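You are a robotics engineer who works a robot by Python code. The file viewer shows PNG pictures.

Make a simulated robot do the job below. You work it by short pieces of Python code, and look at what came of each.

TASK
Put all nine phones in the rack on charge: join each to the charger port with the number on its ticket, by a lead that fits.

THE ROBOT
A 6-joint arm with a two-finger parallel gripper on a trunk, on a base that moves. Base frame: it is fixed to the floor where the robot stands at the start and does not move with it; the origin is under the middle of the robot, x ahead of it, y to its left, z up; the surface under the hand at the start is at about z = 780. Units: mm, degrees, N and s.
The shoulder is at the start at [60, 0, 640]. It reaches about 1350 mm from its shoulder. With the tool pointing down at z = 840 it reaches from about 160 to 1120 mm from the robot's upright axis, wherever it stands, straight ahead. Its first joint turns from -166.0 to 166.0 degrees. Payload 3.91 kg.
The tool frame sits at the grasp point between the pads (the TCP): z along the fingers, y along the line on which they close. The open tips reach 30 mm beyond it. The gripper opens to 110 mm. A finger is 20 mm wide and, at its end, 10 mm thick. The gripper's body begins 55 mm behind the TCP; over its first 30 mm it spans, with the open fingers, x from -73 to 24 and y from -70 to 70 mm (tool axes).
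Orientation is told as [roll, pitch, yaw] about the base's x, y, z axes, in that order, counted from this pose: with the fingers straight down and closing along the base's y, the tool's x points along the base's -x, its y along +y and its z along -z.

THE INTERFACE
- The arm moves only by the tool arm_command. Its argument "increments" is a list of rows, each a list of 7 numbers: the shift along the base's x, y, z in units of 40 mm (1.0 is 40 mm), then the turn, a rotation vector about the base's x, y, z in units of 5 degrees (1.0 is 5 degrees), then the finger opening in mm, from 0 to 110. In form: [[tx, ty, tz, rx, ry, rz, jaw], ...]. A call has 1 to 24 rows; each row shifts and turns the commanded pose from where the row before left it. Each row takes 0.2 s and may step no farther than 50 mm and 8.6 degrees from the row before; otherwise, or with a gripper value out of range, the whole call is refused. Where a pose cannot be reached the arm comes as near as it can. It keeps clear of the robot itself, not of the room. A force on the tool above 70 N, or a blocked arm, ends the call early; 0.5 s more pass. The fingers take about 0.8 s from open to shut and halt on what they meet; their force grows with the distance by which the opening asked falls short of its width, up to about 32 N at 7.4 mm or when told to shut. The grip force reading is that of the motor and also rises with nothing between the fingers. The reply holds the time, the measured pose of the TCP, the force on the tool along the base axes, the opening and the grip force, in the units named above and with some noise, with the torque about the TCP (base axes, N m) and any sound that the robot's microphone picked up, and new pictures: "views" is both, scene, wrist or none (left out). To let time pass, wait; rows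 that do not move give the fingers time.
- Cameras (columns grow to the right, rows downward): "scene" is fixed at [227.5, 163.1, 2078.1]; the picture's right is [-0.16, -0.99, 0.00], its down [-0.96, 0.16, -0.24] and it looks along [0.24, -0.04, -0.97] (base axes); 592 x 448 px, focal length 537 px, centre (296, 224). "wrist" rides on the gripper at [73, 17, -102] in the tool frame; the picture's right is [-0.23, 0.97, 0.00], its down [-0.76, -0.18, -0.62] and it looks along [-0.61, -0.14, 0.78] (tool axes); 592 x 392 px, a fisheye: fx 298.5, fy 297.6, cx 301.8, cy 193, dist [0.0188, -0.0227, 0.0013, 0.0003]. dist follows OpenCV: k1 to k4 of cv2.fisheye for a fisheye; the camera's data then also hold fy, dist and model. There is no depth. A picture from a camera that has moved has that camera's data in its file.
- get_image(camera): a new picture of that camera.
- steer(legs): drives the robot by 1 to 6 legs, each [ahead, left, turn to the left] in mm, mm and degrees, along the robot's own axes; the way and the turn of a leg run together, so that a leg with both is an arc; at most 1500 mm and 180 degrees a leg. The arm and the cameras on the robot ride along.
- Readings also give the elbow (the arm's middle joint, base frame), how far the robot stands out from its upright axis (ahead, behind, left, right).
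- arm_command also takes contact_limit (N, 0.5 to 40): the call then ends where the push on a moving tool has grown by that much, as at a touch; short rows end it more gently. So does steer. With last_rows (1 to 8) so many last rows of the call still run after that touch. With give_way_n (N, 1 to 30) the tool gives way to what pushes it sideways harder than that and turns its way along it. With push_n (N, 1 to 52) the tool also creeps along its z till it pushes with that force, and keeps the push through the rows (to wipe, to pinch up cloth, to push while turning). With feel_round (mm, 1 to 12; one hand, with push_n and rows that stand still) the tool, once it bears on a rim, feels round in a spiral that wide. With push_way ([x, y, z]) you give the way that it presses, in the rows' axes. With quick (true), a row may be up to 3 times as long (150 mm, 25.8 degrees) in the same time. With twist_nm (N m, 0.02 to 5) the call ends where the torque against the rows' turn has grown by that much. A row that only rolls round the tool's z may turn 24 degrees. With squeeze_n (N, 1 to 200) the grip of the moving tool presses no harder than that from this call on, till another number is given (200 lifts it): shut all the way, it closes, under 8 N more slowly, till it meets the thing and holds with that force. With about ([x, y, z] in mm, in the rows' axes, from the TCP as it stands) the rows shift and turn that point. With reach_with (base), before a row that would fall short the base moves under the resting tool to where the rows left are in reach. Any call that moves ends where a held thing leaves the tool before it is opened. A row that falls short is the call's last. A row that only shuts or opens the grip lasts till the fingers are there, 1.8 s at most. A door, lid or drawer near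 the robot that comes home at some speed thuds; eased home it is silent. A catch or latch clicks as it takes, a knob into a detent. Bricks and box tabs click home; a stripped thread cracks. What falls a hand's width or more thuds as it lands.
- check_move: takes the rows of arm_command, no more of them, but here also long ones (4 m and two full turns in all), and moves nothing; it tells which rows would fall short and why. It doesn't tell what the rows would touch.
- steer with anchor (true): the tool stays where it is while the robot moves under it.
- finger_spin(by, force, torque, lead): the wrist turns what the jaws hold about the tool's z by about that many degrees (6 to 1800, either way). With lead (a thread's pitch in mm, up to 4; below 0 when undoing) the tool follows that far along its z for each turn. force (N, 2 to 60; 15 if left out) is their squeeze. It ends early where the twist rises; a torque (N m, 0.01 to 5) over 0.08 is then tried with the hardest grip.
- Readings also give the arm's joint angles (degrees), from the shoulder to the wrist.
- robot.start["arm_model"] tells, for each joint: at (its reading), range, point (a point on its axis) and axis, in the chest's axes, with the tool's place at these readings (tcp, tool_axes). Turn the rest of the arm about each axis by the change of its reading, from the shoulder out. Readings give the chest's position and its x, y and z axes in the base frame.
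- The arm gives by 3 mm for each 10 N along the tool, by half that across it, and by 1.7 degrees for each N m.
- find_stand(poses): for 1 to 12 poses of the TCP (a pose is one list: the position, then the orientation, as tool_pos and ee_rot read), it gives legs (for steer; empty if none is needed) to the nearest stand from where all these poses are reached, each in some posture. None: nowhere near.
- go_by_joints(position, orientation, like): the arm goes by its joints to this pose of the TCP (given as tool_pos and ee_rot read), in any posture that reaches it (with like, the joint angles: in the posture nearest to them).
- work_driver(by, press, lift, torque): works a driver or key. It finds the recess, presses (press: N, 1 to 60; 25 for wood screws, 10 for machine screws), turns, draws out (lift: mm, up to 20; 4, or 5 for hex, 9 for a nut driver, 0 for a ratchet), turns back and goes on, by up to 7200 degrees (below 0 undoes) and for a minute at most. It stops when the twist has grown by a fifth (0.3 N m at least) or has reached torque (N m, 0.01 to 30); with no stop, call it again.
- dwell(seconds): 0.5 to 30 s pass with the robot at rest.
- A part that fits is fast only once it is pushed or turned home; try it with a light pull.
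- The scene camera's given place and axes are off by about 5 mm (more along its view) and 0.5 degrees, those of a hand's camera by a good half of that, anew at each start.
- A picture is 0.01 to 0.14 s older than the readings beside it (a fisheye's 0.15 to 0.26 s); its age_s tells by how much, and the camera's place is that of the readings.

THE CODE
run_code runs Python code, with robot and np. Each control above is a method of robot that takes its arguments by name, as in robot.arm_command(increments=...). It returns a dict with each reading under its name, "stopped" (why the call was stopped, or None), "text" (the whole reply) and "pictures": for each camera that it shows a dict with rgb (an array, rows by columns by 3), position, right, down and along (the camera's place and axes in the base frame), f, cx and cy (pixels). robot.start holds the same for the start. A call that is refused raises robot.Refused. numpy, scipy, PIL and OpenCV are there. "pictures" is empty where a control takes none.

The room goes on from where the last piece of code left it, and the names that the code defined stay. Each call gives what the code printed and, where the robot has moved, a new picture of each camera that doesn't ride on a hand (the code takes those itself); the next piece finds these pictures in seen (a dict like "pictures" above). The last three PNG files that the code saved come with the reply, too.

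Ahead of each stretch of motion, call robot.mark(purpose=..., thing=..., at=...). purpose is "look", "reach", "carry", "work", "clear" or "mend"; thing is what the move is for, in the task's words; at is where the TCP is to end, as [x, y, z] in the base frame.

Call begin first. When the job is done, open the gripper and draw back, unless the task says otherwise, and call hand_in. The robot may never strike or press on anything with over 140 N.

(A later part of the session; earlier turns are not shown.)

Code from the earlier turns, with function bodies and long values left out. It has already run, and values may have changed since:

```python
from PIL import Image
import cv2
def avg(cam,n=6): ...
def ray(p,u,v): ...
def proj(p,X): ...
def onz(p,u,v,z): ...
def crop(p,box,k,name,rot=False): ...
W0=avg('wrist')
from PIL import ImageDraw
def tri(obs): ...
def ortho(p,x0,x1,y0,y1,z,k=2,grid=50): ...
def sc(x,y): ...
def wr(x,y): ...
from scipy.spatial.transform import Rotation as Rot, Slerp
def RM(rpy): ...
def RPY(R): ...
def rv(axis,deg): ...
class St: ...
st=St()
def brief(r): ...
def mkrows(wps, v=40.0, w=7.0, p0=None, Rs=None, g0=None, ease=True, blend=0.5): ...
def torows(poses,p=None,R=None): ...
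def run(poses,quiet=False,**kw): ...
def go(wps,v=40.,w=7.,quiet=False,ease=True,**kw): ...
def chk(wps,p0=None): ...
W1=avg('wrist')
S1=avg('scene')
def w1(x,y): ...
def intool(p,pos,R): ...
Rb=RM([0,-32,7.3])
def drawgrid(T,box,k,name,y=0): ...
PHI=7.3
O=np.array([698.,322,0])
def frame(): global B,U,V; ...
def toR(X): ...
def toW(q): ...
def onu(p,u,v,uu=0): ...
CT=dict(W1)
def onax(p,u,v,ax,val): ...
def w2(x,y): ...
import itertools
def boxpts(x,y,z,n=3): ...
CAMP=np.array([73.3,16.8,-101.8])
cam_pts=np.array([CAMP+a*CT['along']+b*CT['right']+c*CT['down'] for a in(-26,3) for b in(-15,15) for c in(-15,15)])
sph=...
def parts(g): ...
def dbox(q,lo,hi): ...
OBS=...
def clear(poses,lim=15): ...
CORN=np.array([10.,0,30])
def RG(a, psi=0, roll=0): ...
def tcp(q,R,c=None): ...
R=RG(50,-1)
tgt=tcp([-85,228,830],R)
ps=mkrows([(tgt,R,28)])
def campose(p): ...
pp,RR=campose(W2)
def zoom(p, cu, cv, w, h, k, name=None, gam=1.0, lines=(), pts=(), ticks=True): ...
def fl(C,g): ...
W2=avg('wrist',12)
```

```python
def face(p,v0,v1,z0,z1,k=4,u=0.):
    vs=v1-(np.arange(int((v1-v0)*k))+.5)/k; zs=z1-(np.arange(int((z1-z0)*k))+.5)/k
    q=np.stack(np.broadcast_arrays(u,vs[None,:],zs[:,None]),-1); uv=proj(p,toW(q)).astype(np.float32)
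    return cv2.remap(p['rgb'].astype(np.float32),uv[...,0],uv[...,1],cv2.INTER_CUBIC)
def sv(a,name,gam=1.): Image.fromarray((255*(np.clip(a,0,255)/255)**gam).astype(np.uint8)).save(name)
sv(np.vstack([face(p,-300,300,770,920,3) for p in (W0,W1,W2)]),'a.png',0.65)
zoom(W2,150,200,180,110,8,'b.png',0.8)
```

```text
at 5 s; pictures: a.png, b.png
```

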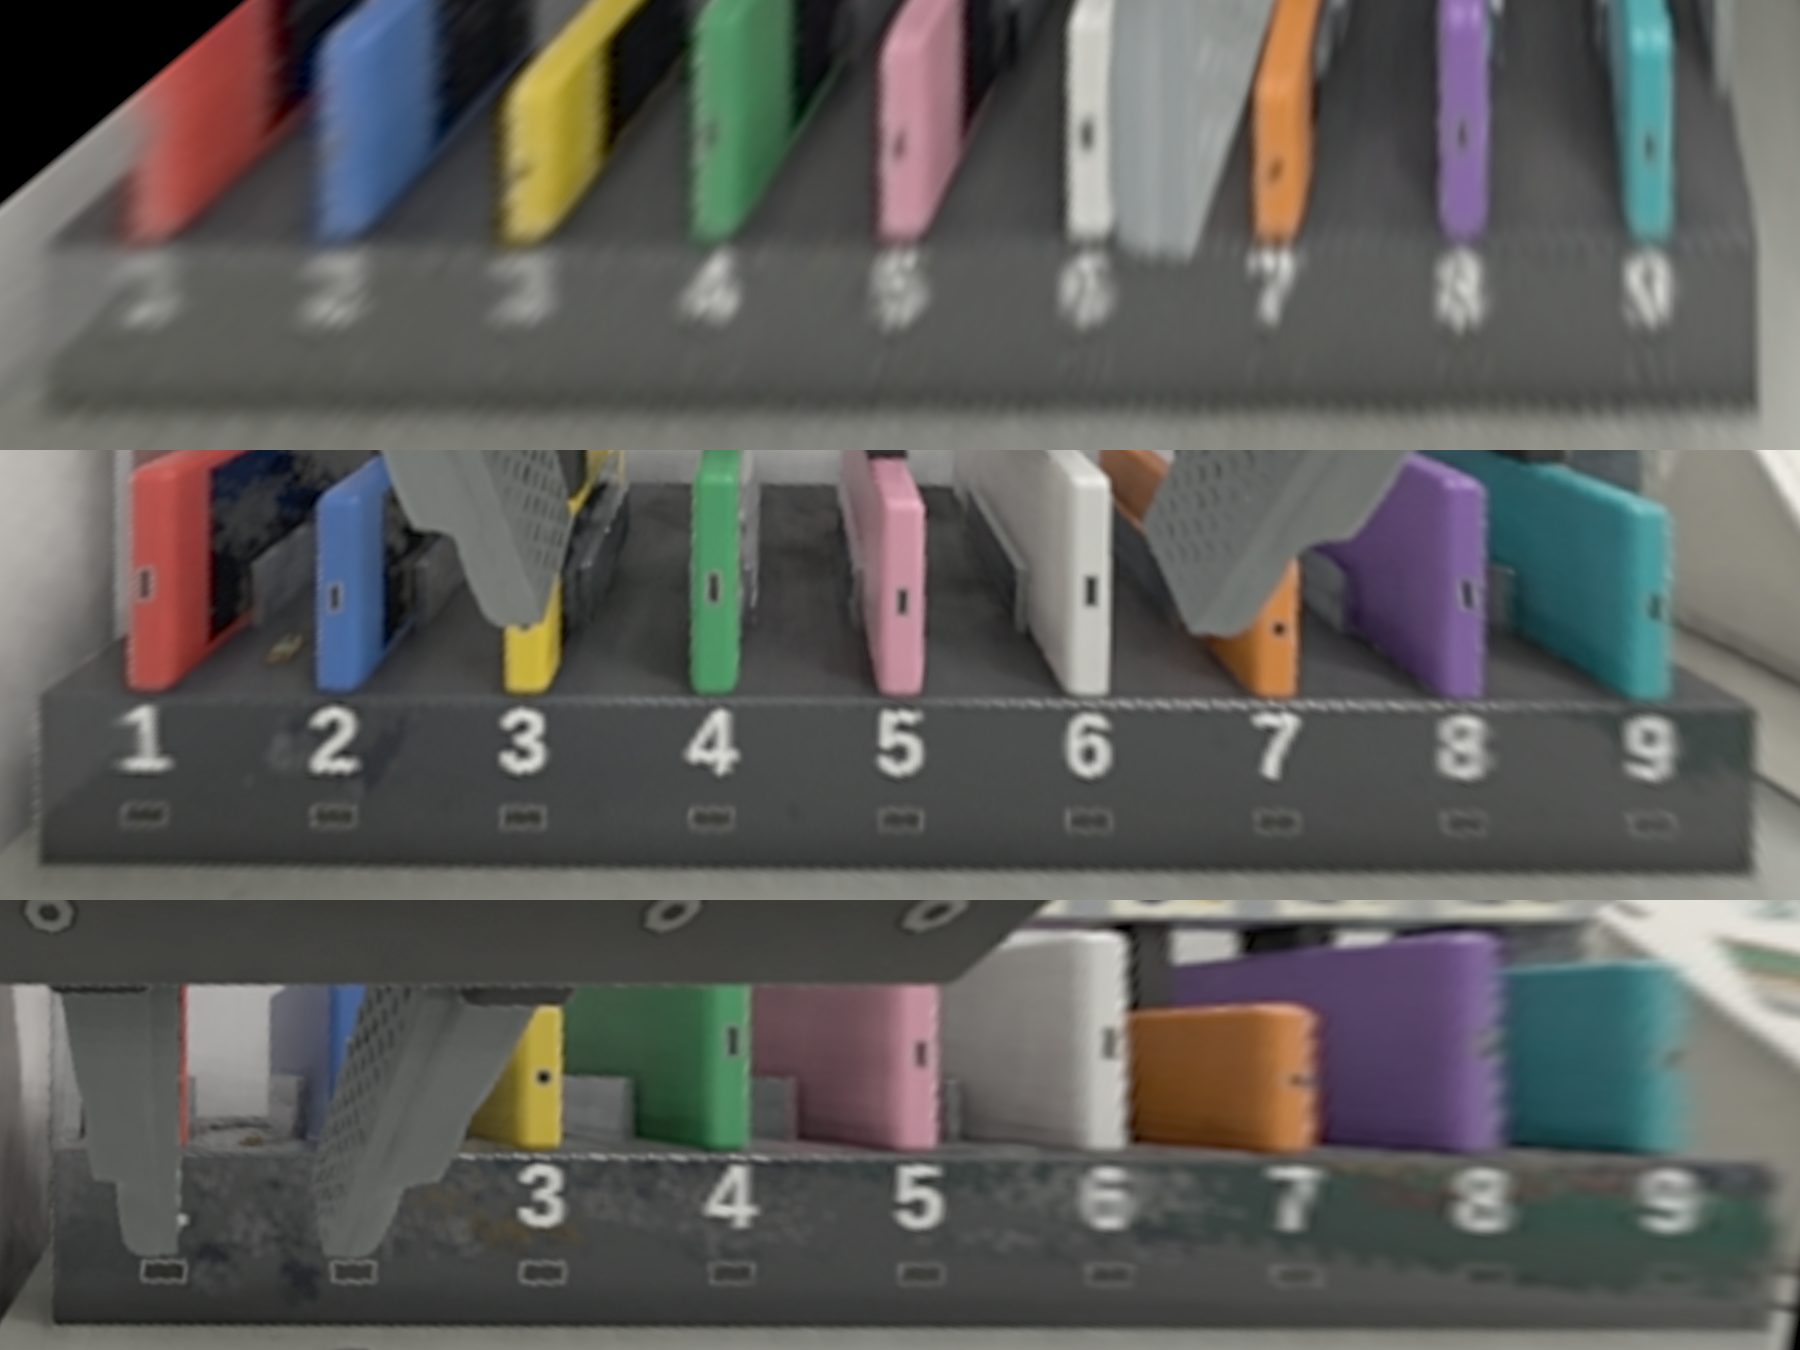

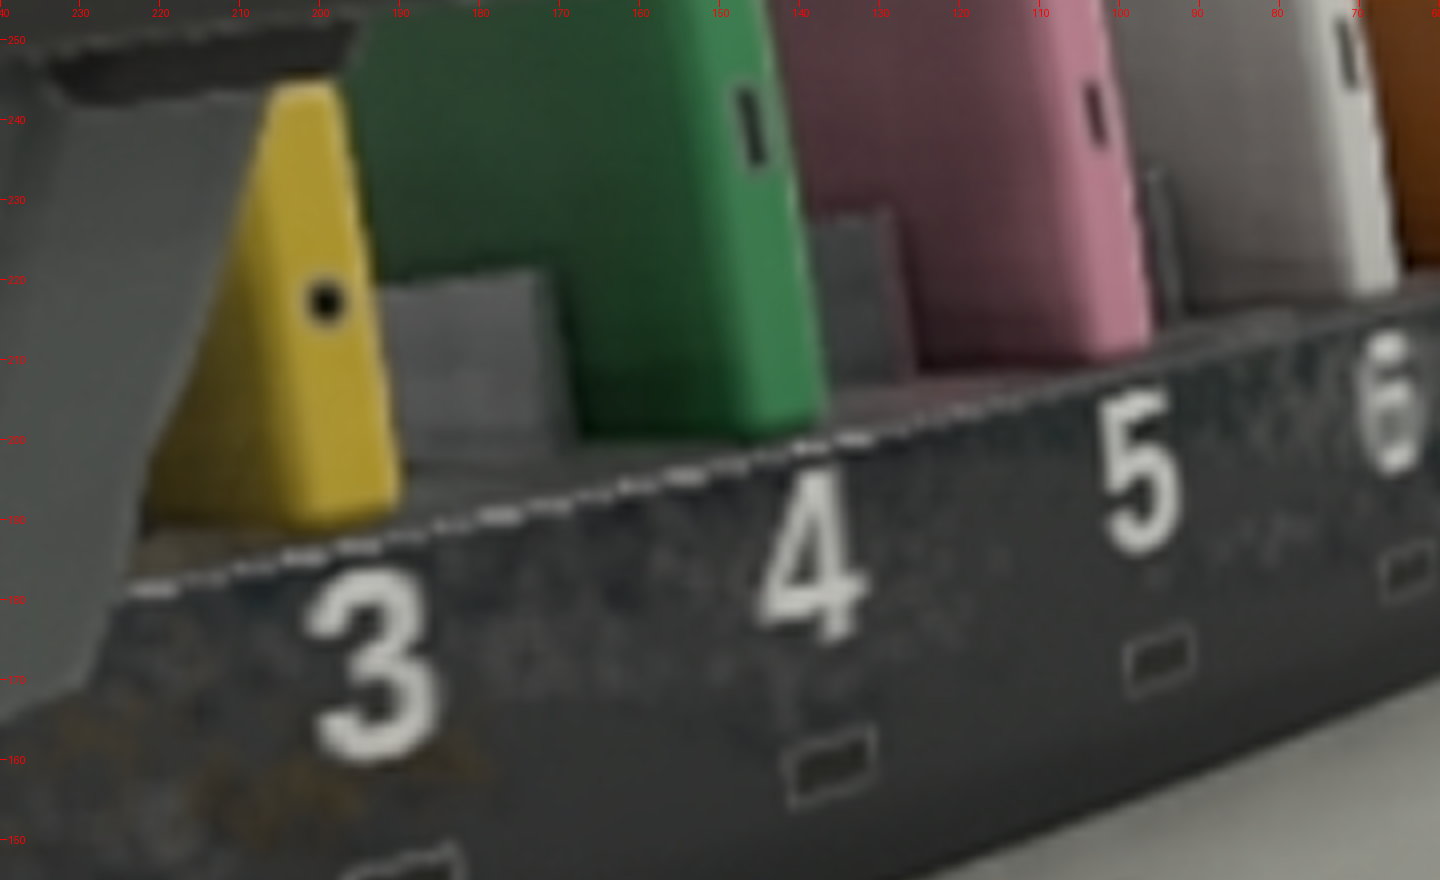

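```python
from scipy.optimize import least_squares
from scipy import ndimage as ndi
def rk(p):
    q=dict(p); q['position']=toR(p['position'])
    for k in('right','down','along'): q[k]=p[k]@B
    q['gray']=p['rgb'].astype(np.float32).mean(2); return q
def bump(c,x):
    q=dict(c); Q=Rot.from_rotvec(np.radians(x[3:6])).as_matrix(); q['position']=c['position']+x[:3]
    for k in('right','down','along'): q[k]=Q@c[k]
    return q
KK=5
def patch(c,X,hw,hh,k=KK,key='gray'):
    vs=-(np.arange(int(2*hw*k)+1)-int(2*hw*k)/2)/k; zs=-(np.arange(int(2*hh*k)+1)-int(2*hh*k)/2)/k
    q=np.stack(np.broadcast_arrays(X[0],X[1]+vs[None,:],X[2]+zs[:,None]),-1); uv=proj(c,q).astype(np.float32)
    return cv2.remap(c[key].astype(np.float32),uv[...,0],uv[...,1],cv2.INTER_CUBIC)
def rectT(w,h,hw,hh,rnd=False):
    y,x=np.mgrid[-hh*KK:hh*KK+1,-hw*KK:hw*KK+1]/KK
    d=np.hypot(x,y)-w/2 if rnd else np.maximum(abs(x)-w/2,abs(y)-h/2)
    return np.clip(.5-d*KK,0,1).astype(np.float32)
TA=rectT(14.8,7.4,9,5)*1.0-rectT(12.8,5.4,9,5)*1.2
TP={'w':-rectT(3,9,3,7),'k':-rectT(2.6,7.6,3,6),'y':-rectT(4,4,4,4,True)}
KIND='wkywkwywk'; PITCH=62.8
MOD={}
for j in range(9):
    MOD['A%d'%(j+1)]=[np.array([0,(4-j)*PITCH,796.5]),TA]
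    MOD['F%d'%(j+1)]=[np.array([1.,(4-j)*PITCH,[874,870,861,874,870,874,861,874,870][j]]),TP[KIND[j]]]
def match(c,X,T,rad):
    hh=(T.shape[0]-1)/2/KK; hw=(T.shape[1]-1)/2/KK
    a=patch(c,X,hw+rad,hh+rad)
    u0=proj(c,X); pv=np.linalg.norm(proj(c,X+[0,1,0])-u0); pz=np.linalg.norm(proj(c,X+[0,0,1])-u0)
    Tb=ndi.gaussian_filter(T,(0.6/pz*KK,0.6/pv*KK),mode='nearest')
    m=cv2.matchTemplate(a,Tb,cv2.TM_CCOEFF_NORMED); i,j=np.unravel_index(m.argmax(),m.shape)
    if i in(0,m.shape[0]-1) or j in(0,m.shape[1]-1): return None,0
    di=(m[i-1,j]-m[i+1,j])/(2*(m[i-1,j]-2*m[i,j]+m[i+1,j])+1e-12); dj=(m[i,j-1]-m[i,j+1])/(2*(m[i,j-1]-2*m[i,j]+m[i,j+1])+1e-12)
    Y=X+[0,-(j+dj-(m.shape[1]-1)/2)/KK,-(i+di-(m.shape[0]-1)/2)/KK]
    return Y,float(m[i,j])
C0,C1,C2=rk(W0),rk(W1),rk(W2)
C2=bump(C2,np.array([0,6.3,0,0,0,0]))
for j in range(9):
    c=C2 if j in(2,3,4) else C1
    Y,s=match(c,MOD['A%d'%(j+1)][0],TA,4); X=Y+[0,0,25]
    MOD['D%d'%(j+1)]=[np.array([0,(4-j)*PITCH,821.5]),patch(c,X,10,13)]
OBSV={}
for nm,c in (('0',C0),('1',C1),('2',C2)):
    for k,(X,T) in MOD.items():
        Y,s=match(c,X,T,4)
        if s>0.6: OBSV[nm,k]=proj(c,Y); print(nm,k,(Y-X)[1:].round(1),round(s,2),end=' | ')
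    print()
zoom(W1,415,115,50,50,12,'a.png',0.7); zoom(W1,195,160,50,50,12,'b.png',0.7)
```

```text
0 F4 [ 0.9 -0.5] 0.94 | 0 F5 [ 1.1 -0.7] 0.94 | 0 F6 [ 1.1 -0.8] 0.97 | 0 F7 [0.7 0.2] 0.93 | 0 F8 [ 1. -1.] 0.99 | 0 F9 [ 1.1 -1. ] 0.98 | 0 D1 [-1.7  2.4] 0.79 | 0 D2 [-0.5  2. ] 0.9 | 0 D3 [-1.4  1.8] 0.88 | 0 D4 [-0.6  1.8] 0.95 | 0 D5 [-0.7  2. ] 0.89 | 0 D6 [0.9 1.9] 0.87 | 0 D7 [0.5 2.1] 0.96 | 0 D8 [0.7 1.7] 0.97 | 0 D9 [0.7 2.2] 0.96 | 
1 A1 [0.5 1.9] 0.92 | 1 F1 [1.5 0.6] 0.94 | 1 A2 [0.3 1.4] 0.92 | 1 F2 [0.7 0.1] 0.96 | 1 A3 [0.  0.9] 0.94 | 1 A4 [-0.   0.6] 0.89 | 1 F4 [-0.6 -0.7] 0.96 | 1 A5 [-0.3  0.1] 0.88 | 1 F5 [-1.1 -1.2] 0.97 | 1 A6 [-0.2 -0.2] 0.87 | 1 F6 [-1.4 -1.7] 0.97 | 1 A7 [-0.2 -0.6] 0.87 | 1 F7 [-1.5 -1.4] 0.98 | 1 A8 [ 0.1 -0.9] 0.8 | 1 F8 [-1.8 -2.7] 0.93 | 1 A9 [ 0.4 -1.4] 0.81 | 1 F9 [-1.7 -3.3] 0.96 | 1 D1 [0.5 1.9] 1.0 | 1 D2 [0.3 1.4] 1.0 | 1 D3 [-0.4  1. ] 0.99 | 1 D4 [-0.7  0.6] 0.99 | 1 D5 [-0.8  0.1] 0.98 | 1 D6 [-0.2 -0.2] 1.0 | 1 D7 [-0.2 -0.6] 1.0 | 1 D8 [ 0.1 -1. ] 0.99 | 1 D9 [ 0.4 -1.4] 0.99 | 
2 A1 [ 0.4 -0.2] 0.93 | 2 A2 [ 0.  -0.5] 0.92 | 2 A3 [-0.3 -0.7] 0.93 | 2 F3 [-1.1 -0.1] 0.98 | 2 A4 [-0.6 -1. ] 0.93 | 2 F4 [-1.7 -1.1] 0.97 | 2 A5 [-0.8 -1.3] 0.88 | 2 F5 [-1.8 -1.4] 0.98 | 2 A6 [-0.9 -1.5] 0.88 | 2 F6 [-2.2 -1.9] 0.95 | 2 A7 [-0.3 -1.8] 0.72 | 2 F7 [-1.9 -1.4] 0.89 | 2 A8 [-0.8 -2.1] 0.73 | 2 A9 [-0.3 -2.3] 0.69 | 2 F9 [-2.4 -3.3] 0.9 | 2 D3 [-0.3 -0.7] 1.0 | 2 D4 [-0.6 -1. ] 1.0 | 2 D5 [-0.8 -1.3] 0.99 | 2 D6 [ 0.2 -1.3] 0.92 | 2 D7 [-0.1 -1.6] 0.97 | 2 D8 [-0.1 -1.9] 0.98 | 2 D9 [-0.1 -2.1] 0.96 |
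at 5 s; pictures: a.png, b.png
```

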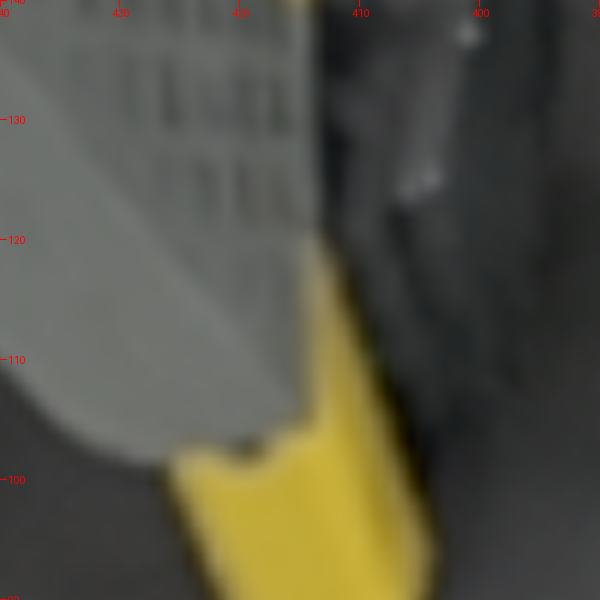

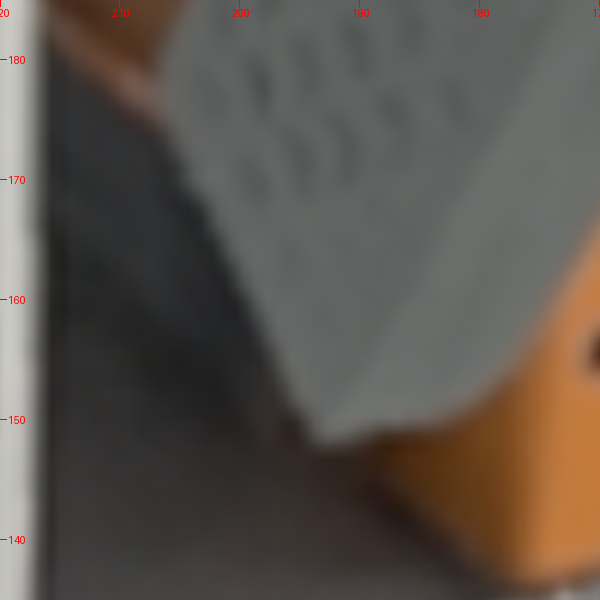

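```python
def bundle(cams,obs,sig):
    names=list(cams)
    def model(x):
        M={}
        for j in range(9):
            v=(4-j)*PITCH
            M['A%d'%(j+1)]=np.array([0,v,796.5]); M['D%d'%(j+1)]=np.array([0,v+x[19+j],821.5+x[28+j]]); M['F%d'%(j+1)]=np.array([x[0],v+x[10+j],x[1+j]])
        return M
    def res(x):
        M=model(x); cs={n:bump(cams[n],x[37+6*i:43+6*i]) for i,n in enumerate(names)}
        e=[(proj(cs[n],M[k])-uv)/sig[n] for (n,k),uv in obs.items()]
        pr=[x[10:19]/0.2,x[19:37]/0.3,(x[1:10]-870)/20]+[x[37+6*i:43+6*i]/[4,4,4,.5,.5,.5] for i in range(len(names))]
        return np.concatenate(e+pr)
    x0=np.zeros(37+6*len(names)); x0[1:10]=870
    s=least_squares(res,x0,loss='soft_l1'); x=s.x
    print('uF',x[0].round(2),'zF',x[1:10].round(2),'dv',x[10:19].round(2),'rms',np.sqrt(np.mean(s.fun[:2*len(obs)]**2)).round(2))
    for i,n in enumerate(names): print(n,x[37+6*i:43+6*i].round(2))
    return model(x),{n:bump(cams[n],x[37+6*i:43+6*i]) for i,n in enumerate(names)}
M,CS=bundle({'0':rk(W0),'1':rk(W1),'2':rk(W2)},OBSV,{'0':.4,'1':.2,'2':.2})
for k in M: MOD[k][0]=M[k]
ob=[(1,110.1,(413.8,104.6)),(-1,110.1,(193.6,147.3)),(1,28.2,(328.6,118.3)),(-1,28.2,(268.5,130.4))]
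def res(x): return np.concatenate([proj(CT,[x[0],x[1]+s*(g+x[3])/2,x[2]])-uv for s,g,uv in ob])
s=least_squares(res,[10,0,30,0]); print(s.x.round(2),s.fun.round(2))
ob2=[(1,110.1,(413.5,138)),(-1,110.1,(206.8,178)),(-1,28.2,(279.3,166))]
def res(x): return np.concatenate([proj(CT,[x[0],s.x[1]+sg*(g+s.x[3])/2,x[1]])-uv for sg,g,uv in ob2])
s2=least_squares(res,[-10,30]); print(s2.x.round(2),s2.fun.round(2))
```

```text
uF -0.31 zF [873.44 869.41 861.27 873.47 869.44 873.34 861.14 873.21 868.96] dv [0.05 0.05 0.   0.02 0.04 0.06 0.07 0.03 0.04] rms 0.29
0 [-1.66 -1.25 -0.65  0.05 -0.1   0.02]
1 [ 0.62  2.77 -0.45 -0.51  0.08 -0.17]
2 [ 1.18  6.78 -1.6  -0.27 -0.34 -0.15]
[14.92  1.48 26.5   0.9 ] [-0.56 -1.24  0.    1.67  0.27 -0.4   0.39  0.1 ]
[-4.35 25.95] [ 1.53  0.78  0.81  0.97  0.21 -2.18]
at 5 s; pictures: none, as the robot has not moved
```

```python
VIEWS={'0':W0,'1':W1,'2':W2}; SIG={'0':.4,'1':.2,'2':.2}
def mount(x): return bump(CT,x)
def camfromtool(p,pos,R,Cm):
    q=dict(p); q['position']=pos+R@Cm['position']
    for k in('right','down','along'): q[k]=R@Cm[k]
    return q
def fitall(useF=True,sp=0.7,sr=0.15):
    names=list(VIEWS); TPs={n:campose(VIEWS[n]) for n in names}
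    def res(x):
        Cm=mount(x[:6]); Q=rv([0,0,1],PHI+x[9]); e=[]
        cs={n:bump(camfromtool(VIEWS[n],*TPs[n],Cm),x[13+6*i:19+6*i]) for i,n in enumerate(names)}
        for (n,k),uv in OBSV.items():
            X=O+[0,0,796.5]+x[6:9]+Q@((MOD[k][0]-[0,0,796.5])*(1+x[10]/100)); e.append((proj(cs[n],X)-uv)/SIG[n])
        if useF:
            for s_,g,uv in ob: e.append((proj(Cm,[10,s_*(g+x[11])/2,30+x[12]])-uv)/.5)
        e+= [x[:6]/[4,4,4,.5,.5,.5],x[11:13]/[1,1.5]]+[x[13+6*i:19+6*i]/[sp,sp,sp,sr,sr,sr] for i in range(len(names))]
        return np.concatenate(e)
    s=least_squares(res,np.zeros(13+6*len(names)),loss='soft_l1'); x=s.x
    print('cost',s.cost.round(1),'mount',x[:6].round(2),'rack',x[6:10].round(2),'pitch',(PITCH*(1+x[10]/100)).round(2),'gapbias,tip',x[11:13].round(2))
    for i,n in enumerate(names): print(' ',n,x[13+6*i:19+6*i].round(2))
    return x
x=fitall(False); x=fitall(True)
```

```text
cost 9.1 mount [-4.29 -0.34  2.33  0.08 -0.1  -0.35] rack [ 1.78 -1.49  4.16  0.37] pitch 61.9 gapbias,tip [0. 0.]
  0 [-0.08  0.09 -0.16  0.07  0.03  0.01]
  1 [ 0.19 -0.61  0.06 -0.27  0.08 -0.06]
  2 [-0.1   0.43  0.1   0.06 -0.17  0.05]
cost 12.1 mount [-4.52 -1.6   3.12  0.13 -0.13 -0.42] rack [ 2.5  -2.6   3.78  0.39] pitch 61.88 gapbias,tip [ 0.8  -0.64]
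  0 [ 0.04  0.16 -0.12  0.13 -0.01 -0.03]
  1 [ 0.17 -0.62  0.1  -0.19  0.1  -0.07]
  2 [-0.22  0.35  0.03  0.15 -0.12  0.06]
at 5 s; pictures: none, as the robot has not moved
```

```python
CM=mount(x[:6]); sc_=1+x[10]/100; ZA=796.5+x[8]
for k in MOD: MOD[k][0]=(MOD[k][0]-[0,0,796.5])*sc_+[0,0,ZA]
PITCH*=sc_; O=O+[x[6],x[7],0]; PHI+=x[9]; frame()
print(O,PHI,ZA,PITCH,{k:MOD[k][0].round(1).tolist() for k in MOD if k[0]=='F'})
def toolpose(c):
    Rc=np.stack([c['right'],c['down'],c['along']],1); Rm=np.stack([CM['right'],CM['down'],CM['along']],1)
    R=Rot.from_matrix(Rc@Rm.T).as_matrix(); return c['position']-R@CM['position'],R
def camR(p): return rk(camfromtool(p,*campose(p),CM))
def locate(p,verbose=True,rad=3.5,skip=(),c0=None,thr=0.75):
    c0=camR(p) if c0 is None else c0; c=c0
    for it in range(2):
        ob_=[]
        for k,(X,T) in MOD.items():
            if k in skip: continue
            uv=proj(c,X); d=X-c['position']
            if not(12<uv[0]<580 and 8<uv[1]<275) or d[0]<0.45*np.linalg.norm(d): continue
            Y,s=match(c,X,T,rad if it==0 else 2)
            if s>(thr if k[0]=='A' else thr+.13): ob_.append((k,X,proj(c,Y)))
        def res(x):
            cc=bump(c0,x); return np.concatenate([(proj(cc,X)-uv)/(.2 if k[0]!='D' else .25) for k,X,uv in ob_]+[x/[1,1,1,.2,.2,.2]])
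        s=least_squares(res,np.zeros(6),loss='cauchy',f_scale=2.); 
        if it==0: s=least_squares(res,least_squares(res,np.zeros(6),loss='soft_l1').x,loss='cauchy',f_scale=2.)
        c=bump(c0,s.x)
    c['corr']=s.x; c['ob']={k:uv for k,X,uv in ob_}
    if verbose: print('loc',s.x.round(2),' '.join('%s:%.1f'%(k,np.linalg.norm(proj(c,X)-uv)) for k,X,uv in ob_))
    return c
C2=locate(W2); C1=locate(W1); C0=locate(W0)
# bench height from the rack's lower edge
for c in (C1,C2):
    for v in (230,150,90,0):
        a=patch(c,np.array([0,v,784.]),8,6).mean(1); print(round(784+6-(np.argmax(np.diff(a))+.5)/KK,1),end=' ')
print()
```

```text
[700.5016494  319.40173291   0.        ] 7.688161745104881 800.2774751201471 61.87677390328862 {'F1': [-0.3, 247.6, 876.1], 'F2': [-0.3, 185.7, 872.1], 'F3': [-0.3, 123.8, 864.1], 'F4': [-0.3, 61.9, 876.1], 'F5': [-0.3, 0.0, 872.1], 'F6': [-0.3, -61.8, 876.0], 'F7': [-0.3, -123.7, 864.0], 'F8': [-0.3, -185.6, 875.9], 'F9': [-0.3, -247.5, 871.7]}
loc [-0.11  0.45 -0.06  0.13 -0.16  0.04] A1:0.0 A2:0.1 A3:0.0 F3:0.1 A4:0.1 F4:0.0 A5:0.2 F5:0.1 A6:0.2 F6:0.0 F7:0.1 D3:0.2 D4:0.1 D5:0.1 D6:0.2 D7:0.1 D8:0.0
loc [ 0.17 -0.68  0.18 -0.17  0.15 -0.07] A1:0.1 F1:0.1 A2:0.1 F2:0.1 A3:0.0 A4:0.1 F4:0.1 A5:0.1 F5:0.1 A6:0.1 F6:0.1 A7:0.1 F7:0.1 A8:0.1 F8:0.0 A9:0.0 F9:0.1 D1:0.1 D2:0.0 D3:0.1 D4:0.2 D5:0.1 D6:0.0 D7:0.1 D8:0.1 D9:0.1
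loc [ 0.04  0.24  0.04  0.11 -0.01 -0.04] F6:0.1 F7:0.2 F8:0.1 F9:0.0
783.9 783.3 783.7 783.3 782.5 782.5 782.5 782.5
at 5 s; pictures: none, as the robot has not moved
```

```python
ZB=783.0
def prot(psi,pit=0,rol=0): return rv([0,0,1],psi)@rv([0,1,0],-pit)@rv([1,0,0],rol)
CN=dict(FL=(1,1,1),FR=(1,-1,1),RR=(-1,-1,1),RL=(-1,1,1),rl=(-1,1,-1),rr=(-1,-1,-1),fl=(1,1,-1),fr=(1,-1,-1))
def boxlines(c,ctr,Q,D,tip=None,col='lime'):
    P={k:proj(c,ctr+Q@(np.array(s)*np.array(D)/2)) for k,s in CN.items()}
    L=[([P[k] for k in('FL','FR','RR','RL','FL')],col),([P[k] for k in('fl','fr','rr','rl','fl')],col)]+[([P[k],P[k.lower()]],col) for k in('FL','FR','RR','RL')]
    if tip is not None: L+=boxlines(c,ctr+Q@[D[0]/2+tip[0]/2,0,0],Q,tip,None,'orange')
    return L
def fitcorners(c,pk,x0):
    def res(x): return np.concatenate([proj(c,np.array([x[0],x[1],ZB+x[5]/2])+prot(x[2])@(np.array(CN[k])*x[3:6]/2))-uv for k,uv in pk.items()])
    s=least_squares(res,x0); print(s.x.round(1),np.abs(s.fun).max().round(1)); return s.x
a=fitcorners(C2,dict(FL=(241,50.5),FR=(213,61),RR=(188,37.5),RL=(218,25.5),rl=(217.5,14),rr=(188.3,26)),[-108,208,0,28,18,8])
b=fitcorners(C2,dict(FL=(177.5,71),FR=(160.5,77.8),RL=(154,55),rl=(154,45),fl=(177.5,62.5)),[-108,174,0,22,12,7])
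a2=fitcorners(C2,dict(FL=(303.5,74),FR=(280,80),RR=(270.8,63.5),RL=(296.3,57.5),rl=(295.5,47.7),rr=(269.5,54.5)),[-61,234,0,28,18,8])
b2=fitcorners(C2,dict(FL=(260.5,95),FR=(247,99),RR=(235.5,91),RL=(248.7,86.5),rl=(248,79.5)),[-40,200,0,22,12,7])
L=[]
for x_,t in((a,(12,12,4.5)),(b,(7,8.3,2.5)),(a2,(12,12,4.5)),(b2,(6,7,2))): L+=boxlines(C2,np.array([x_[0],x_[1],ZB+x_[5]/2]),prot(x_[2]),x_[3:6],t)
zoom(C2,230,60,180,100,8,'a.png',0.7,L)
zoom(C2,75,95,150,120,8,'b.png',0.8)
```

```text
[-111.   203.3    1.4   25.4   14.8    6.5] 1.1
[-108.9  169.4   -0.4   22.1   11.1    5.5] 0.2
[-64.3 227.5  -0.8  24.   14.7   6.1] 0.6
[-41.8 195.1   5.6  18.7  10.    5.1] 0.3
at 5 s; pictures: a.png, b.png
```

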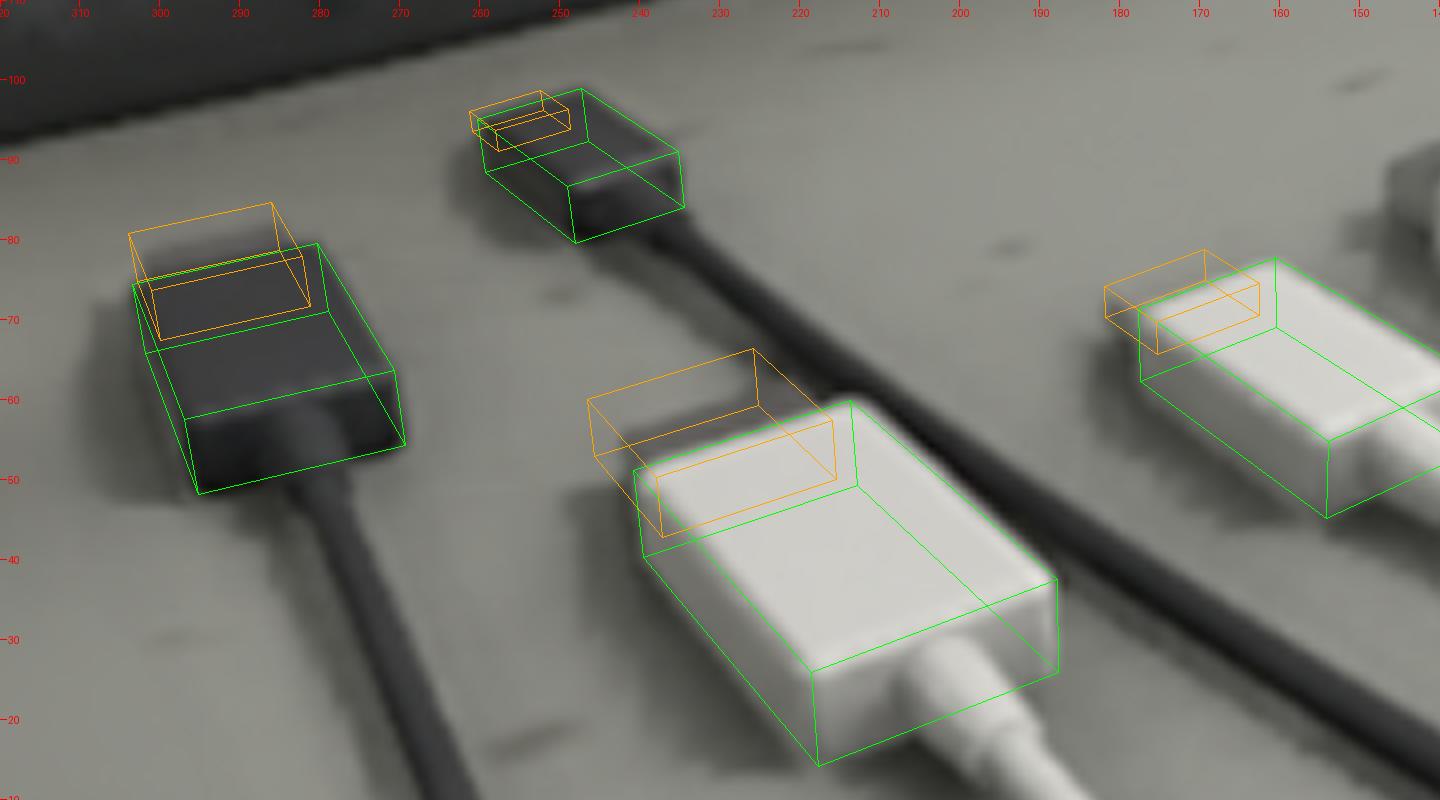

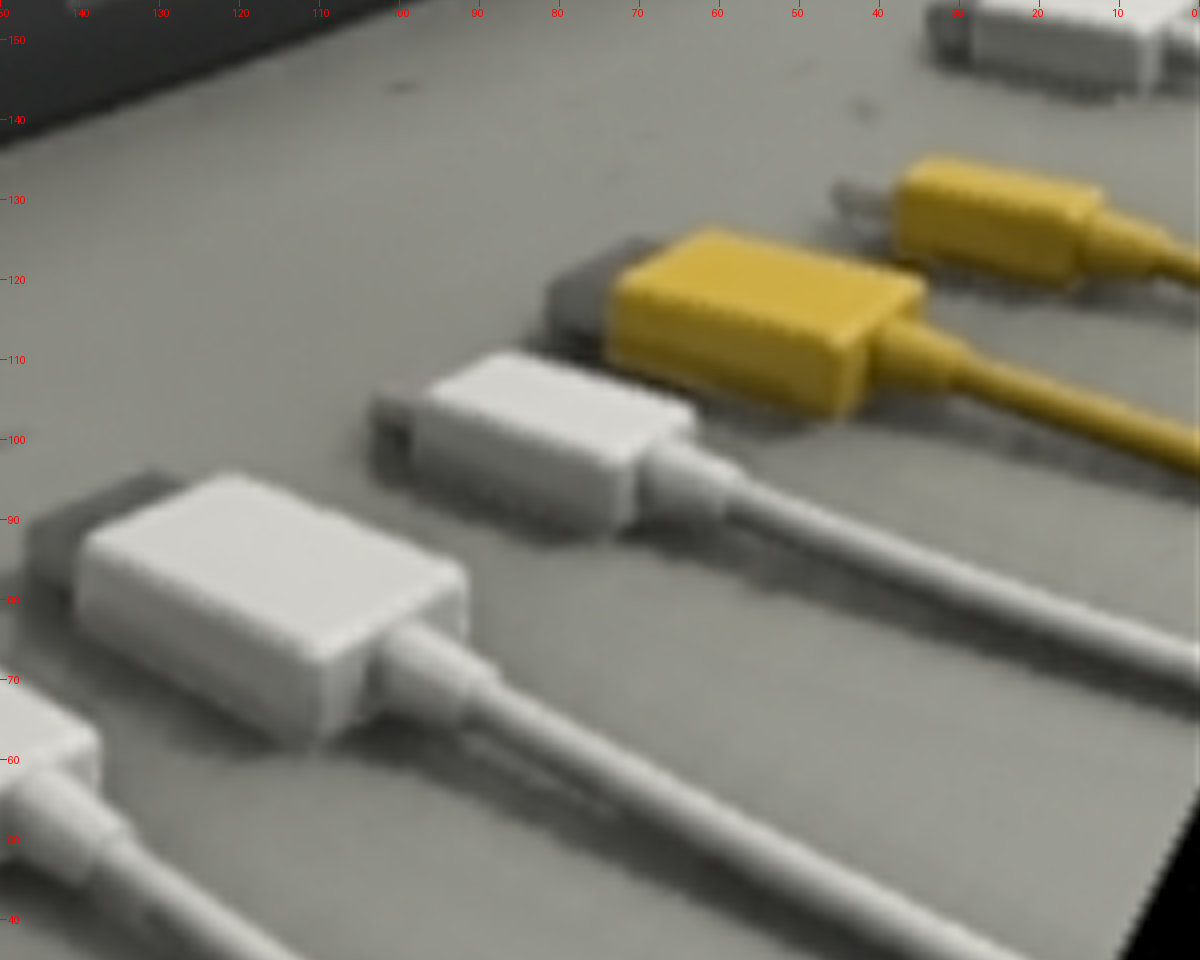

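```python
def rays(c,u,v):
    xd=(u-c['cx'])/c['f']; yd=(v-c['cy'])/c['fy']; td=np.hypot(xd,yd)+1e-9; t=td.copy(); k=c['dist']
    for i in range(8): t=t-(t*(1+k[0]*t**2+k[1]*t**4+k[2]*t**6+k[3]*t**8)-td)/(1+3*k[0]*t**2+5*k[1]*t**4+7*k[2]*t**6+9*k[3]*t**8)
    s=np.sin(t)/td; return (xd*s)[...,None]*c['right']+(yd*s)[...,None]*c['down']+np.cos(t)[...,None]*c['along']
def sdbox(p,ctr,half,r):
    q=np.abs(p-ctr)-(half-r); return np.sqrt((np.maximum(q,0)**2).sum(-1))+np.minimum(q.max(-1),0)-r
def sdcone(p,x0,x1,r0,r1):
    t=np.clip((p[...,0]-x0)/(x1-x0),0,1); a=np.hypot(p[...,1],p[...,2])-(r0+(r1-r0)*t); b=np.abs(p[...,0]-(x0+x1)/2)-abs(x1-x0)/2
    return np.hypot(np.maximum(a,0),np.maximum(b,0))+np.minimum(np.maximum(a,b),0)
def cast(f,o,d,t0,t1,pix):
    lo=np.full(len(d),t0); hi=np.full(len(d),t1)
    for i in range(16):
        m=(lo+hi)/2; g=f(o+d*(m+.02)[:,None])>f(o+d*(m-.02)[:,None]); hi=np.where(g,m,hi); lo=np.where(g,lo,m)
    tm=(lo+hi)/2; dm=f(o+d*tm[:,None]); al=np.clip(.5-dm/pix,0,1); idx=np.nonzero(al>0)[0]
    n=np.zeros_like(d); th=np.full(len(d),1e9)
    if len(idx):
        dd=d[idx]; lo=np.full(len(idx),t0); hi=tm[idx].copy()
        for i in range(13):
            m=(lo+hi)/2; g=f(o+dd*m[:,None])<0; hi=np.where(g,m,hi); lo=np.where(g,lo,m)
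        P=o+dd*hi[:,None]; g=np.stack([f(P+e*.15)-f(P-e*.15) for e in np.eye(3)],1); n[idx]=g/(np.linalg.norm(g,axis=1,keepdims=True)+1e-9); th[idx]=hi
    return al,n,th
DIM={'A':dict(L=25.,W=15.5,H=7.5,tl=9.,tw=12.,th=4.5,r=1.),'w':dict(L=22.,W=11.5,H=6.2,tl=6.5,tw=8.3,th=2.5,r=1.),'k':dict(L=19.,W=10.5,H=6.,tl=6.,tw=6.9,th=1.9,r=1.),'y':dict(L=22.,W=8.,H=8.,tl=8.,tw=3.5,th=3.5,r=1.)}
class PF:
    def __init__(s,c,ctr,Q,D,occ=None,pad=6):
        s.c=c; P=np.array(list(itertools.product((-D['L']/2-10,D['L']/2+D['tl']),(-D['W']/2,D['W']/2),(-D['H']/2,D['H']/2))))
        uv=proj(c,ctr+P@Q.T); lo=np.maximum(np.floor(uv.min(0))-pad,0).astype(int); hi=np.minimum(np.ceil(uv.max(0))+pad,[591,391]).astype(int)
        s.lo,s.hi=lo,hi; u,v=np.meshgrid(np.arange(lo[0],hi[0]+1.),np.arange(lo[1],hi[1]+1.)); s.sh=u.shape
        s.d=rays(c,u,v).reshape(-1,3); s.I=c['rgb'][lo[1]:hi[1]+1,lo[0]:hi[0]+1].astype(float); s.occ=occ; s.w=np.ones(s.sh)
    def render(s,ctr,Q,D):
        o=(s.c['position']-ctr)@Q; d=s.d@Q; dist=np.linalg.norm(o); pix=dist/298
        fs=[lambda p:sdbox(p,np.zeros(3),np.array([D['L'],D['W'],D['H']])/2,D['r']),
            lambda p:sdbox(p,np.array([D['L']/2+D['tl']/2-1,0,0]),np.array([D['tl']+2,D['tw'],D['th']])/2,.3 if D['tw']>D['th'] else D['th']/2-.05),
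            lambda p:sdcone(p,-D['L']/2+.5,-D['L']/2-9,3.,2.2)]
        rs=[cast(f,o,d,dist-40,dist+40,pix) for f in fs]; vis=[]
        for i,(al,n,th) in enumerate(rs):
            a=al.copy()
            for j,(al2,n2,th2) in enumerate(rs):
                if j!=i: a*=1-al2*np.clip(.5+(th-th2)/(2*pix),0,1)
            vis.append(a)
        n=rs[0][1]; cols=[vis[0]*b for b in(1,n[:,0]**2,n[:,1]**2,n[:,0],n[:,1],n[:,2])]
        cols+=[vis[1],vis[1]*rs[1][1][:,2],vis[2],vis[2]*rs[2][1][:,2],vis[2]*rs[2][1][:,1]]
        A=ndi.gaussian_filter(np.stack(cols,1).reshape(*s.sh,-1),(.6,.6,0)); s.th=np.minimum(rs[0][2],np.minimum(rs[1][2],rs[2][2]))
        return A,np.clip(A[...,0]+A[...,6]+A[...,8],0,1)
    def prep(s,ctr,Q,D,gap):
        A,al=s.render(ctr,Q,D); m=ndi.distance_transform_edt(al<.5)>gap
        s.w=np.ones(s.sh)
        if s.occ is not None:
            for (oc,oQ,half) in s.occ:
                o=(s.c['position']-oc)@oQ; dist=np.linalg.norm(o); a,n,th=cast(lambda p:sdbox(p,np.zeros(3),half,.3),o,s.d@oQ,dist-60,dist+60,.5)
                s.w*=1-((a>0)&(th<s.th-1)&(s.th<1e8)).reshape(s.sh)
        s.w*=np.where(ndi.binary_dilation(A[...,8]>.1,iterations=2),.3,1)
        s.w*=ndi.distance_transform_edt(al<.5)<=gap+1
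        g=lambda a,sg:ndi.gaussian_filter(a,sg)
        s.bg=np.stack([(g(s.I[...,k]*m,1.2)+1e-4*g(s.I[...,k]*m,6))/(g(m*1.,1.2)+1e-4*g(m*1.,6)+1e-12) for k in range(3)],-1)
    def res(s,ctr,Q,D):
        A,al=s.render(ctr,Q,D); y=(s.I-(1-al)[...,None]*s.bg).reshape(-1,3); A=A.reshape(len(y),-1); w=s.w.reshape(-1,1)
        Aw=A*w; co=np.linalg.solve(Aw.T@Aw+1e-2*np.eye(A.shape[1]),Aw.T@(y*w)); s.M=(A@co).reshape(*s.sh,3)+(1-al)[...,None]*s.bg
        return ((y-A@co)*w).ravel()/6
def fitplug(c,fn,x0,sig,occ=None,gaps=(3.5,2.5,2)):
    x0=np.array(x0,float); sig=np.array(sig,float); pf=PF(c,*fn(x0),occ=occ); x=x0.copy()
    for gap in gaps:
        pf.prep(*fn(x),gap)
        s=least_squares(lambda y:np.concatenate([pf.res(*fn(y-1000)),2*(y-1000-x0)/sig]),x+1000,diff_step=5e-5,loss='soft_l1',max_nfev=10,xtol=1e-6); x=s.x-1000
    e=pf.res(*fn(x)); pf.rms=6*np.sqrt((e**2).sum()/(3*(pf.w**2).sum())); return x,pf
def showpf(pfs,name,k=7):
    ims=[np.hstack([pf.I[::-1,::-1],pf.M[::-1,::-1]]) for pf in pfs]; W=max(a.shape[1] for a in ims)
    a=np.vstack([np.pad(a,((0,1),(0,W-a.shape[1]),(0,0))) for a in ims]); sv(cv2.resize(a.astype(np.float32),None,fx=k,fy=k,interpolation=cv2.INTER_CUBIC),name,.7)
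import time; t=time.time(); pfs=[]
for kd,x0 in(('A',[-111,203,1]),('A',[-64,227.5,-1]),('A',[-109,141,0]),('w',[-109,169.4,0]),('k',[-42,195,5])):
    D=DIM[kd]
    def fn(x):
        DD=dict(D,L=x[3],W=x[4],H=x[5],tl=x[6]); return np.array([x[0],x[1],ZB+x[5]/2]),prot(x[2]),DD
    xx,pf=fitplug(C2,fn,x0+[D['L'],D['W'],D['H'],D['tl']],[3,3,5,2,2,2,3]); print(kd,xx.round(2),pf.rms.round(1),round(time.time()-t)); pfs.append(pf)
showpf(pfs,'a.png',4)
```

```text
A [-1.117e+02  2.037e+02  1.400e-01  2.536e+01  1.530e+01  7.550e+00
  6.780e+00] 8.1 9
A [-65.16 227.8   -1.39  25.18  15.87   6.94   7.09] 3.5 13
A [-111.07  142.83   -0.21   25.57   15.41    7.2     6.73] 7.1 22
w [-110.65  170.86   -0.59   22.1    11.19    7.01    6.7 ] 7.0 26
k [-43.33 195.45   4.44  19.27  10.74   6.11  11.69] 3.7 30
at 5 s; pictures: a.png
```

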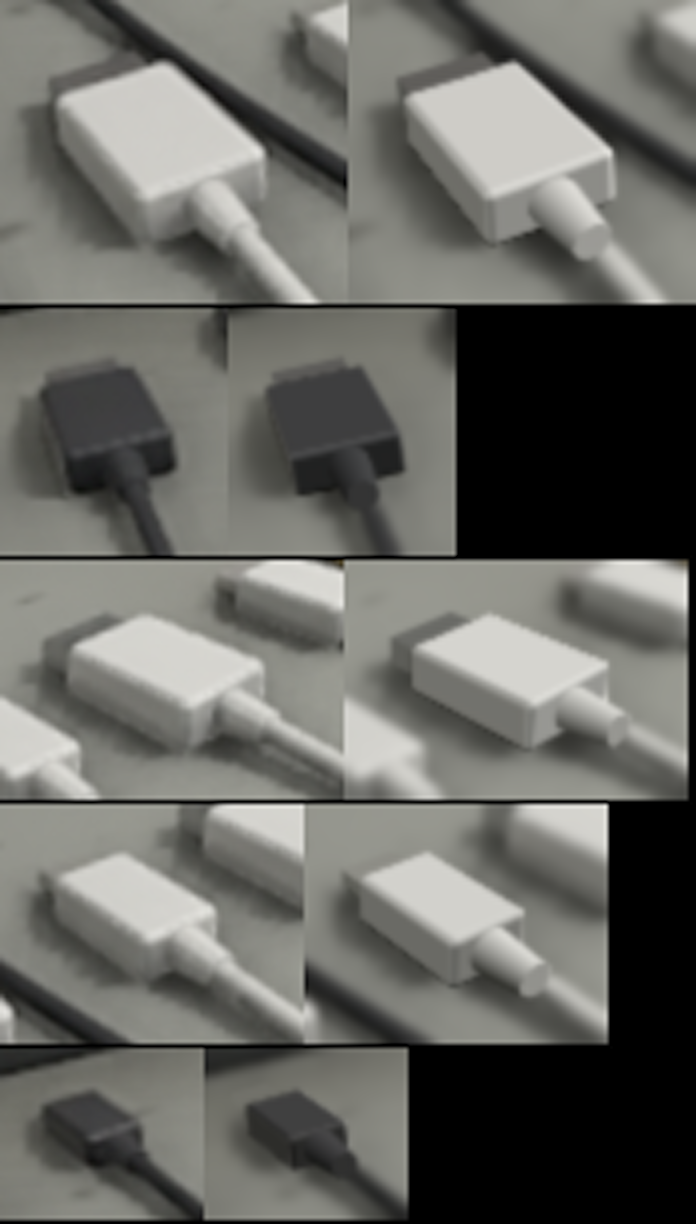

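```python
np.set_printoptions(suppress=True,linewidth=150)
DIM['A'].update(L=25.6,W=15.8,H=7.7,tl=7.3,r=1.3); DIM['w'].update(L=22.2,W=11.5,H=6.8,tl=6.7,r=1.3); DIM['k'].update(L=19.5,W=10.8,H=6.3,tl=5.7,r=1.3)
OBS['bench']=((-365,-2000,700),(190,301,ZB)); OBS['wall']=((-2000,311,0),(300,400,3000))
def sync(c):
    # offset between the commanded pose and the pose seen against the rack
    p,R=toolpose(c); st.tp,st.tR=p,R
    st.dR=st.R@(B@R).T; st.dp=(st.p+st.R@CORN)-toW(p+R@CORN)
    q=p+R@CORN; print('corner at',q.round(2),'off',(st.dp@B).round(2),np.degrees(Rot.from_matrix(st.dR).as_rotvec()@B).round(2)); return q,R
def look(n=6,**kw):
    p=avg('wrist',n); c=locate(p,**kw); c['raw']=p; sync(c); return c
def RGr(a,psi=0,roll=0,pit=0): return prot(psi,pit,roll)@RM([0,-a,0])
def cmd(q,Rr,c=None):
    # commanded pose that puts the tool point c at rack point q with rack orientation Rr
    c=CORN if c is None else c; R=st.dR@B@Rr; return toW(np.asarray(q,float)+Rr@(CORN-c))+st.dp-R@CORN,R
def WP(q,Rr,g=None,v=None,c=None):
    p,R=cmd(q,Rr,c); return (p,R,g) if v is None else (p,R,g,v)
sync(C2)
Rg=RGr(50,-1.2); d=prot(-1.2)[:,0]; qg=np.array([-65.2,227.8,ZB])+d*(12.8-17)
ps=mkrows([WP(qg+[-2,0,14],Rg,27),WP(qg+[0,0,4],Rg,27,12)],v=25); print(clear(ps))
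robot.mark(purpose='reach',thing='USB plug of the left black lead',at=cmd(qg,Rg)[0].tolist())
run(ps)
c=look(); zoom(c,300,150,160,110,7,'a.png',.7,fl(CM,27))
```

```text
corner at [-87.   231.02 829.41] off [1.42 0.46 0.59] [ 0.02 -0.   -0.18]
{'fing/bench': np.float64(4.6)}
t 6.3 pos [584.2, 534.0, 813.2] rot [-0.2, -49.8, 6.4] F [-0.8, 0.2, 0.8] T [-0.01, -0.02, -0.04] gap 28.2 0.0 q [-54.6, 10.3, 0.0, 113.5, -66.3, 38.6, 96.4]  
loc [ 0.   -0.57  1.34  0.12 -0.24 -0.  ] A3:0.0 A4:0.1 A5:0.0 A6:0.1 A7:0.1 D3:0.2 D4:0.1 D5:0.0 D6:0.1 D7:0.0
corner at [-70.34 228.06 789.34] off [ 2.35  0.29 -1.75] [ 0.08  0.09 -0.17]
at 6 s; pictures: scene, a.png
```

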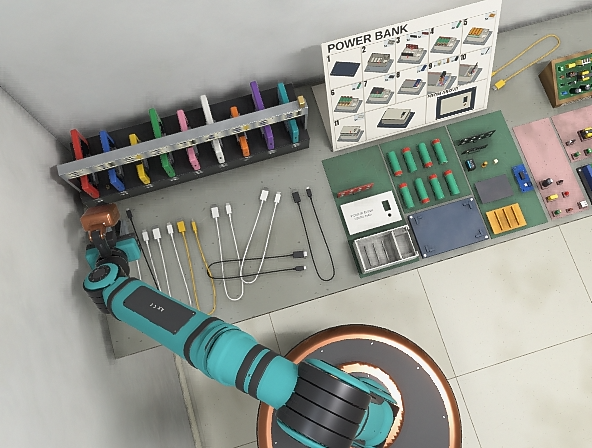

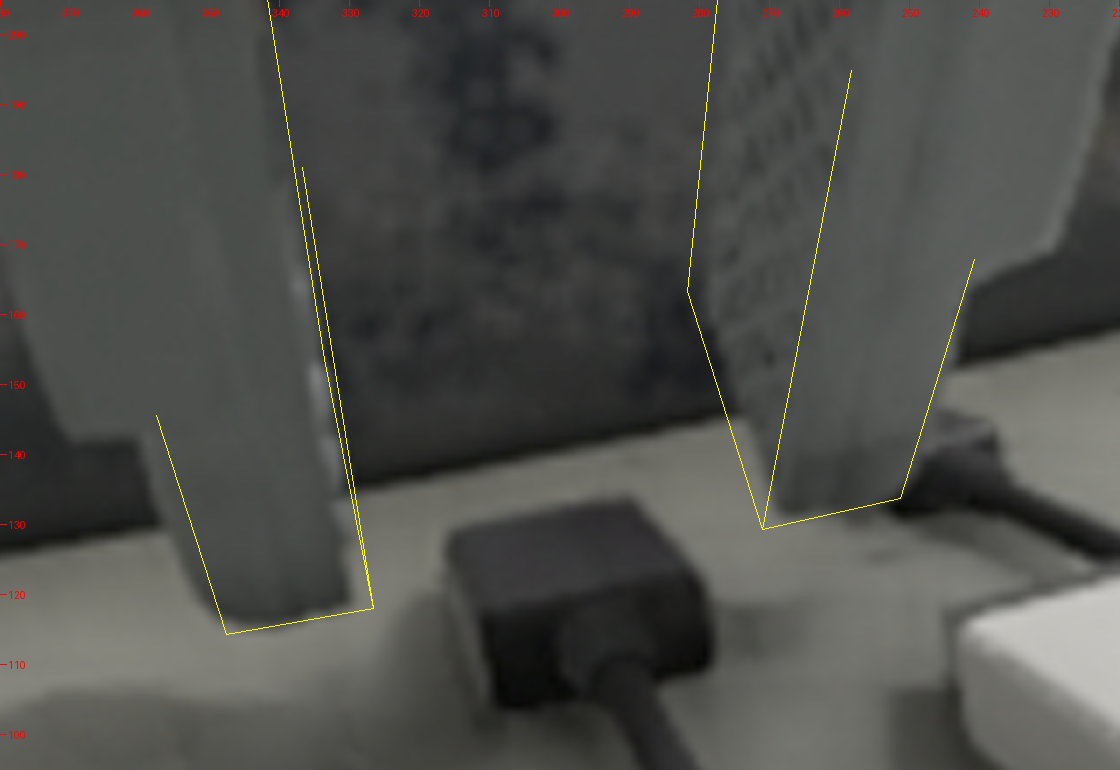

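```python
def rdq(r):
    R=B.T@RM(r['ee_rot']); return toR(r['tool_pos'])+R@CORN
def cq(): return toR(st.p+st.R@CORN)
print(cq(),rdq(st.r)); st.g=28
ps=[(st.p+B@np.array([0.1*min(i,5),0,-1.0*i]),st.R,28) for i in range(1,8)]
r=run(ps,contact_limit=2.5); print(r['text']); print(cq(),rdq(r))
c=look(); zoom(c,300,130,120,70,7,'a.png',.7,fl(CM,28))
```

```text
[-67.98180616 228.34676408 787.59022501] [-70.09428444 227.75350682 786.19842705]
t 8.1 pos [582.5, 533.3, 806.5] rot [-0.1, -49.8, 6.4] F [-0.5, 0.0, -0.7] T [0.02, 0.01, -0.01] gap 28.2 0.1 q [-54.6, 10.6, 0.0, 113.9, -67.1, 38.3, 97.4]  
clock: 8.1
tool_pos: [582.5, 533.3, 806.5]
ee_rot: [-0.1, -49.8, 6.4]
wrist_force: [-0.5, 0.0, -0.7]
ft_torque: [0.02, 0.01, -0.01]
finger_gap: 28.2
finger_force: 0.1
joint angles: [-54.6, 10.6, 0.0, 113.9, -67.1, 38.3, 97.4]
elbow: [150.3, 125.6, 1215.5]
joints allow a turn about the tool's z of: [70.0, -270.0]
robot x, y, heading: [1.0, -3.1, 0.0]
stands out: [625.0, 305.0, 587.0, 305.0]
chest position: [61.7, 1.2, 638.9]
chest axes: [[1.0, 0.0, -0.0026], [0.0, 1.0, -0.0023], [0.0026, 0.0023, 1.0]]
[-67.48180616 228.34676408 780.59022501] [-71.87136815 227.33957175 779.49833857]
loc [ 0.16 -1.13  0.45  0.03 -0.17  0.15] A3:0.1 A4:0.1 A5:0.1 A6:0.2 A7:0.1 D3:0.1 D4:0.1 D5:0.1 D6:0.2 D7:0.1
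corner at [-69.58 227.56 781.49] off [ 2.1   0.79 -0.9 ] [ 0.02  0.07 -0.22]
at 8 s; pictures: scene, a.png
```

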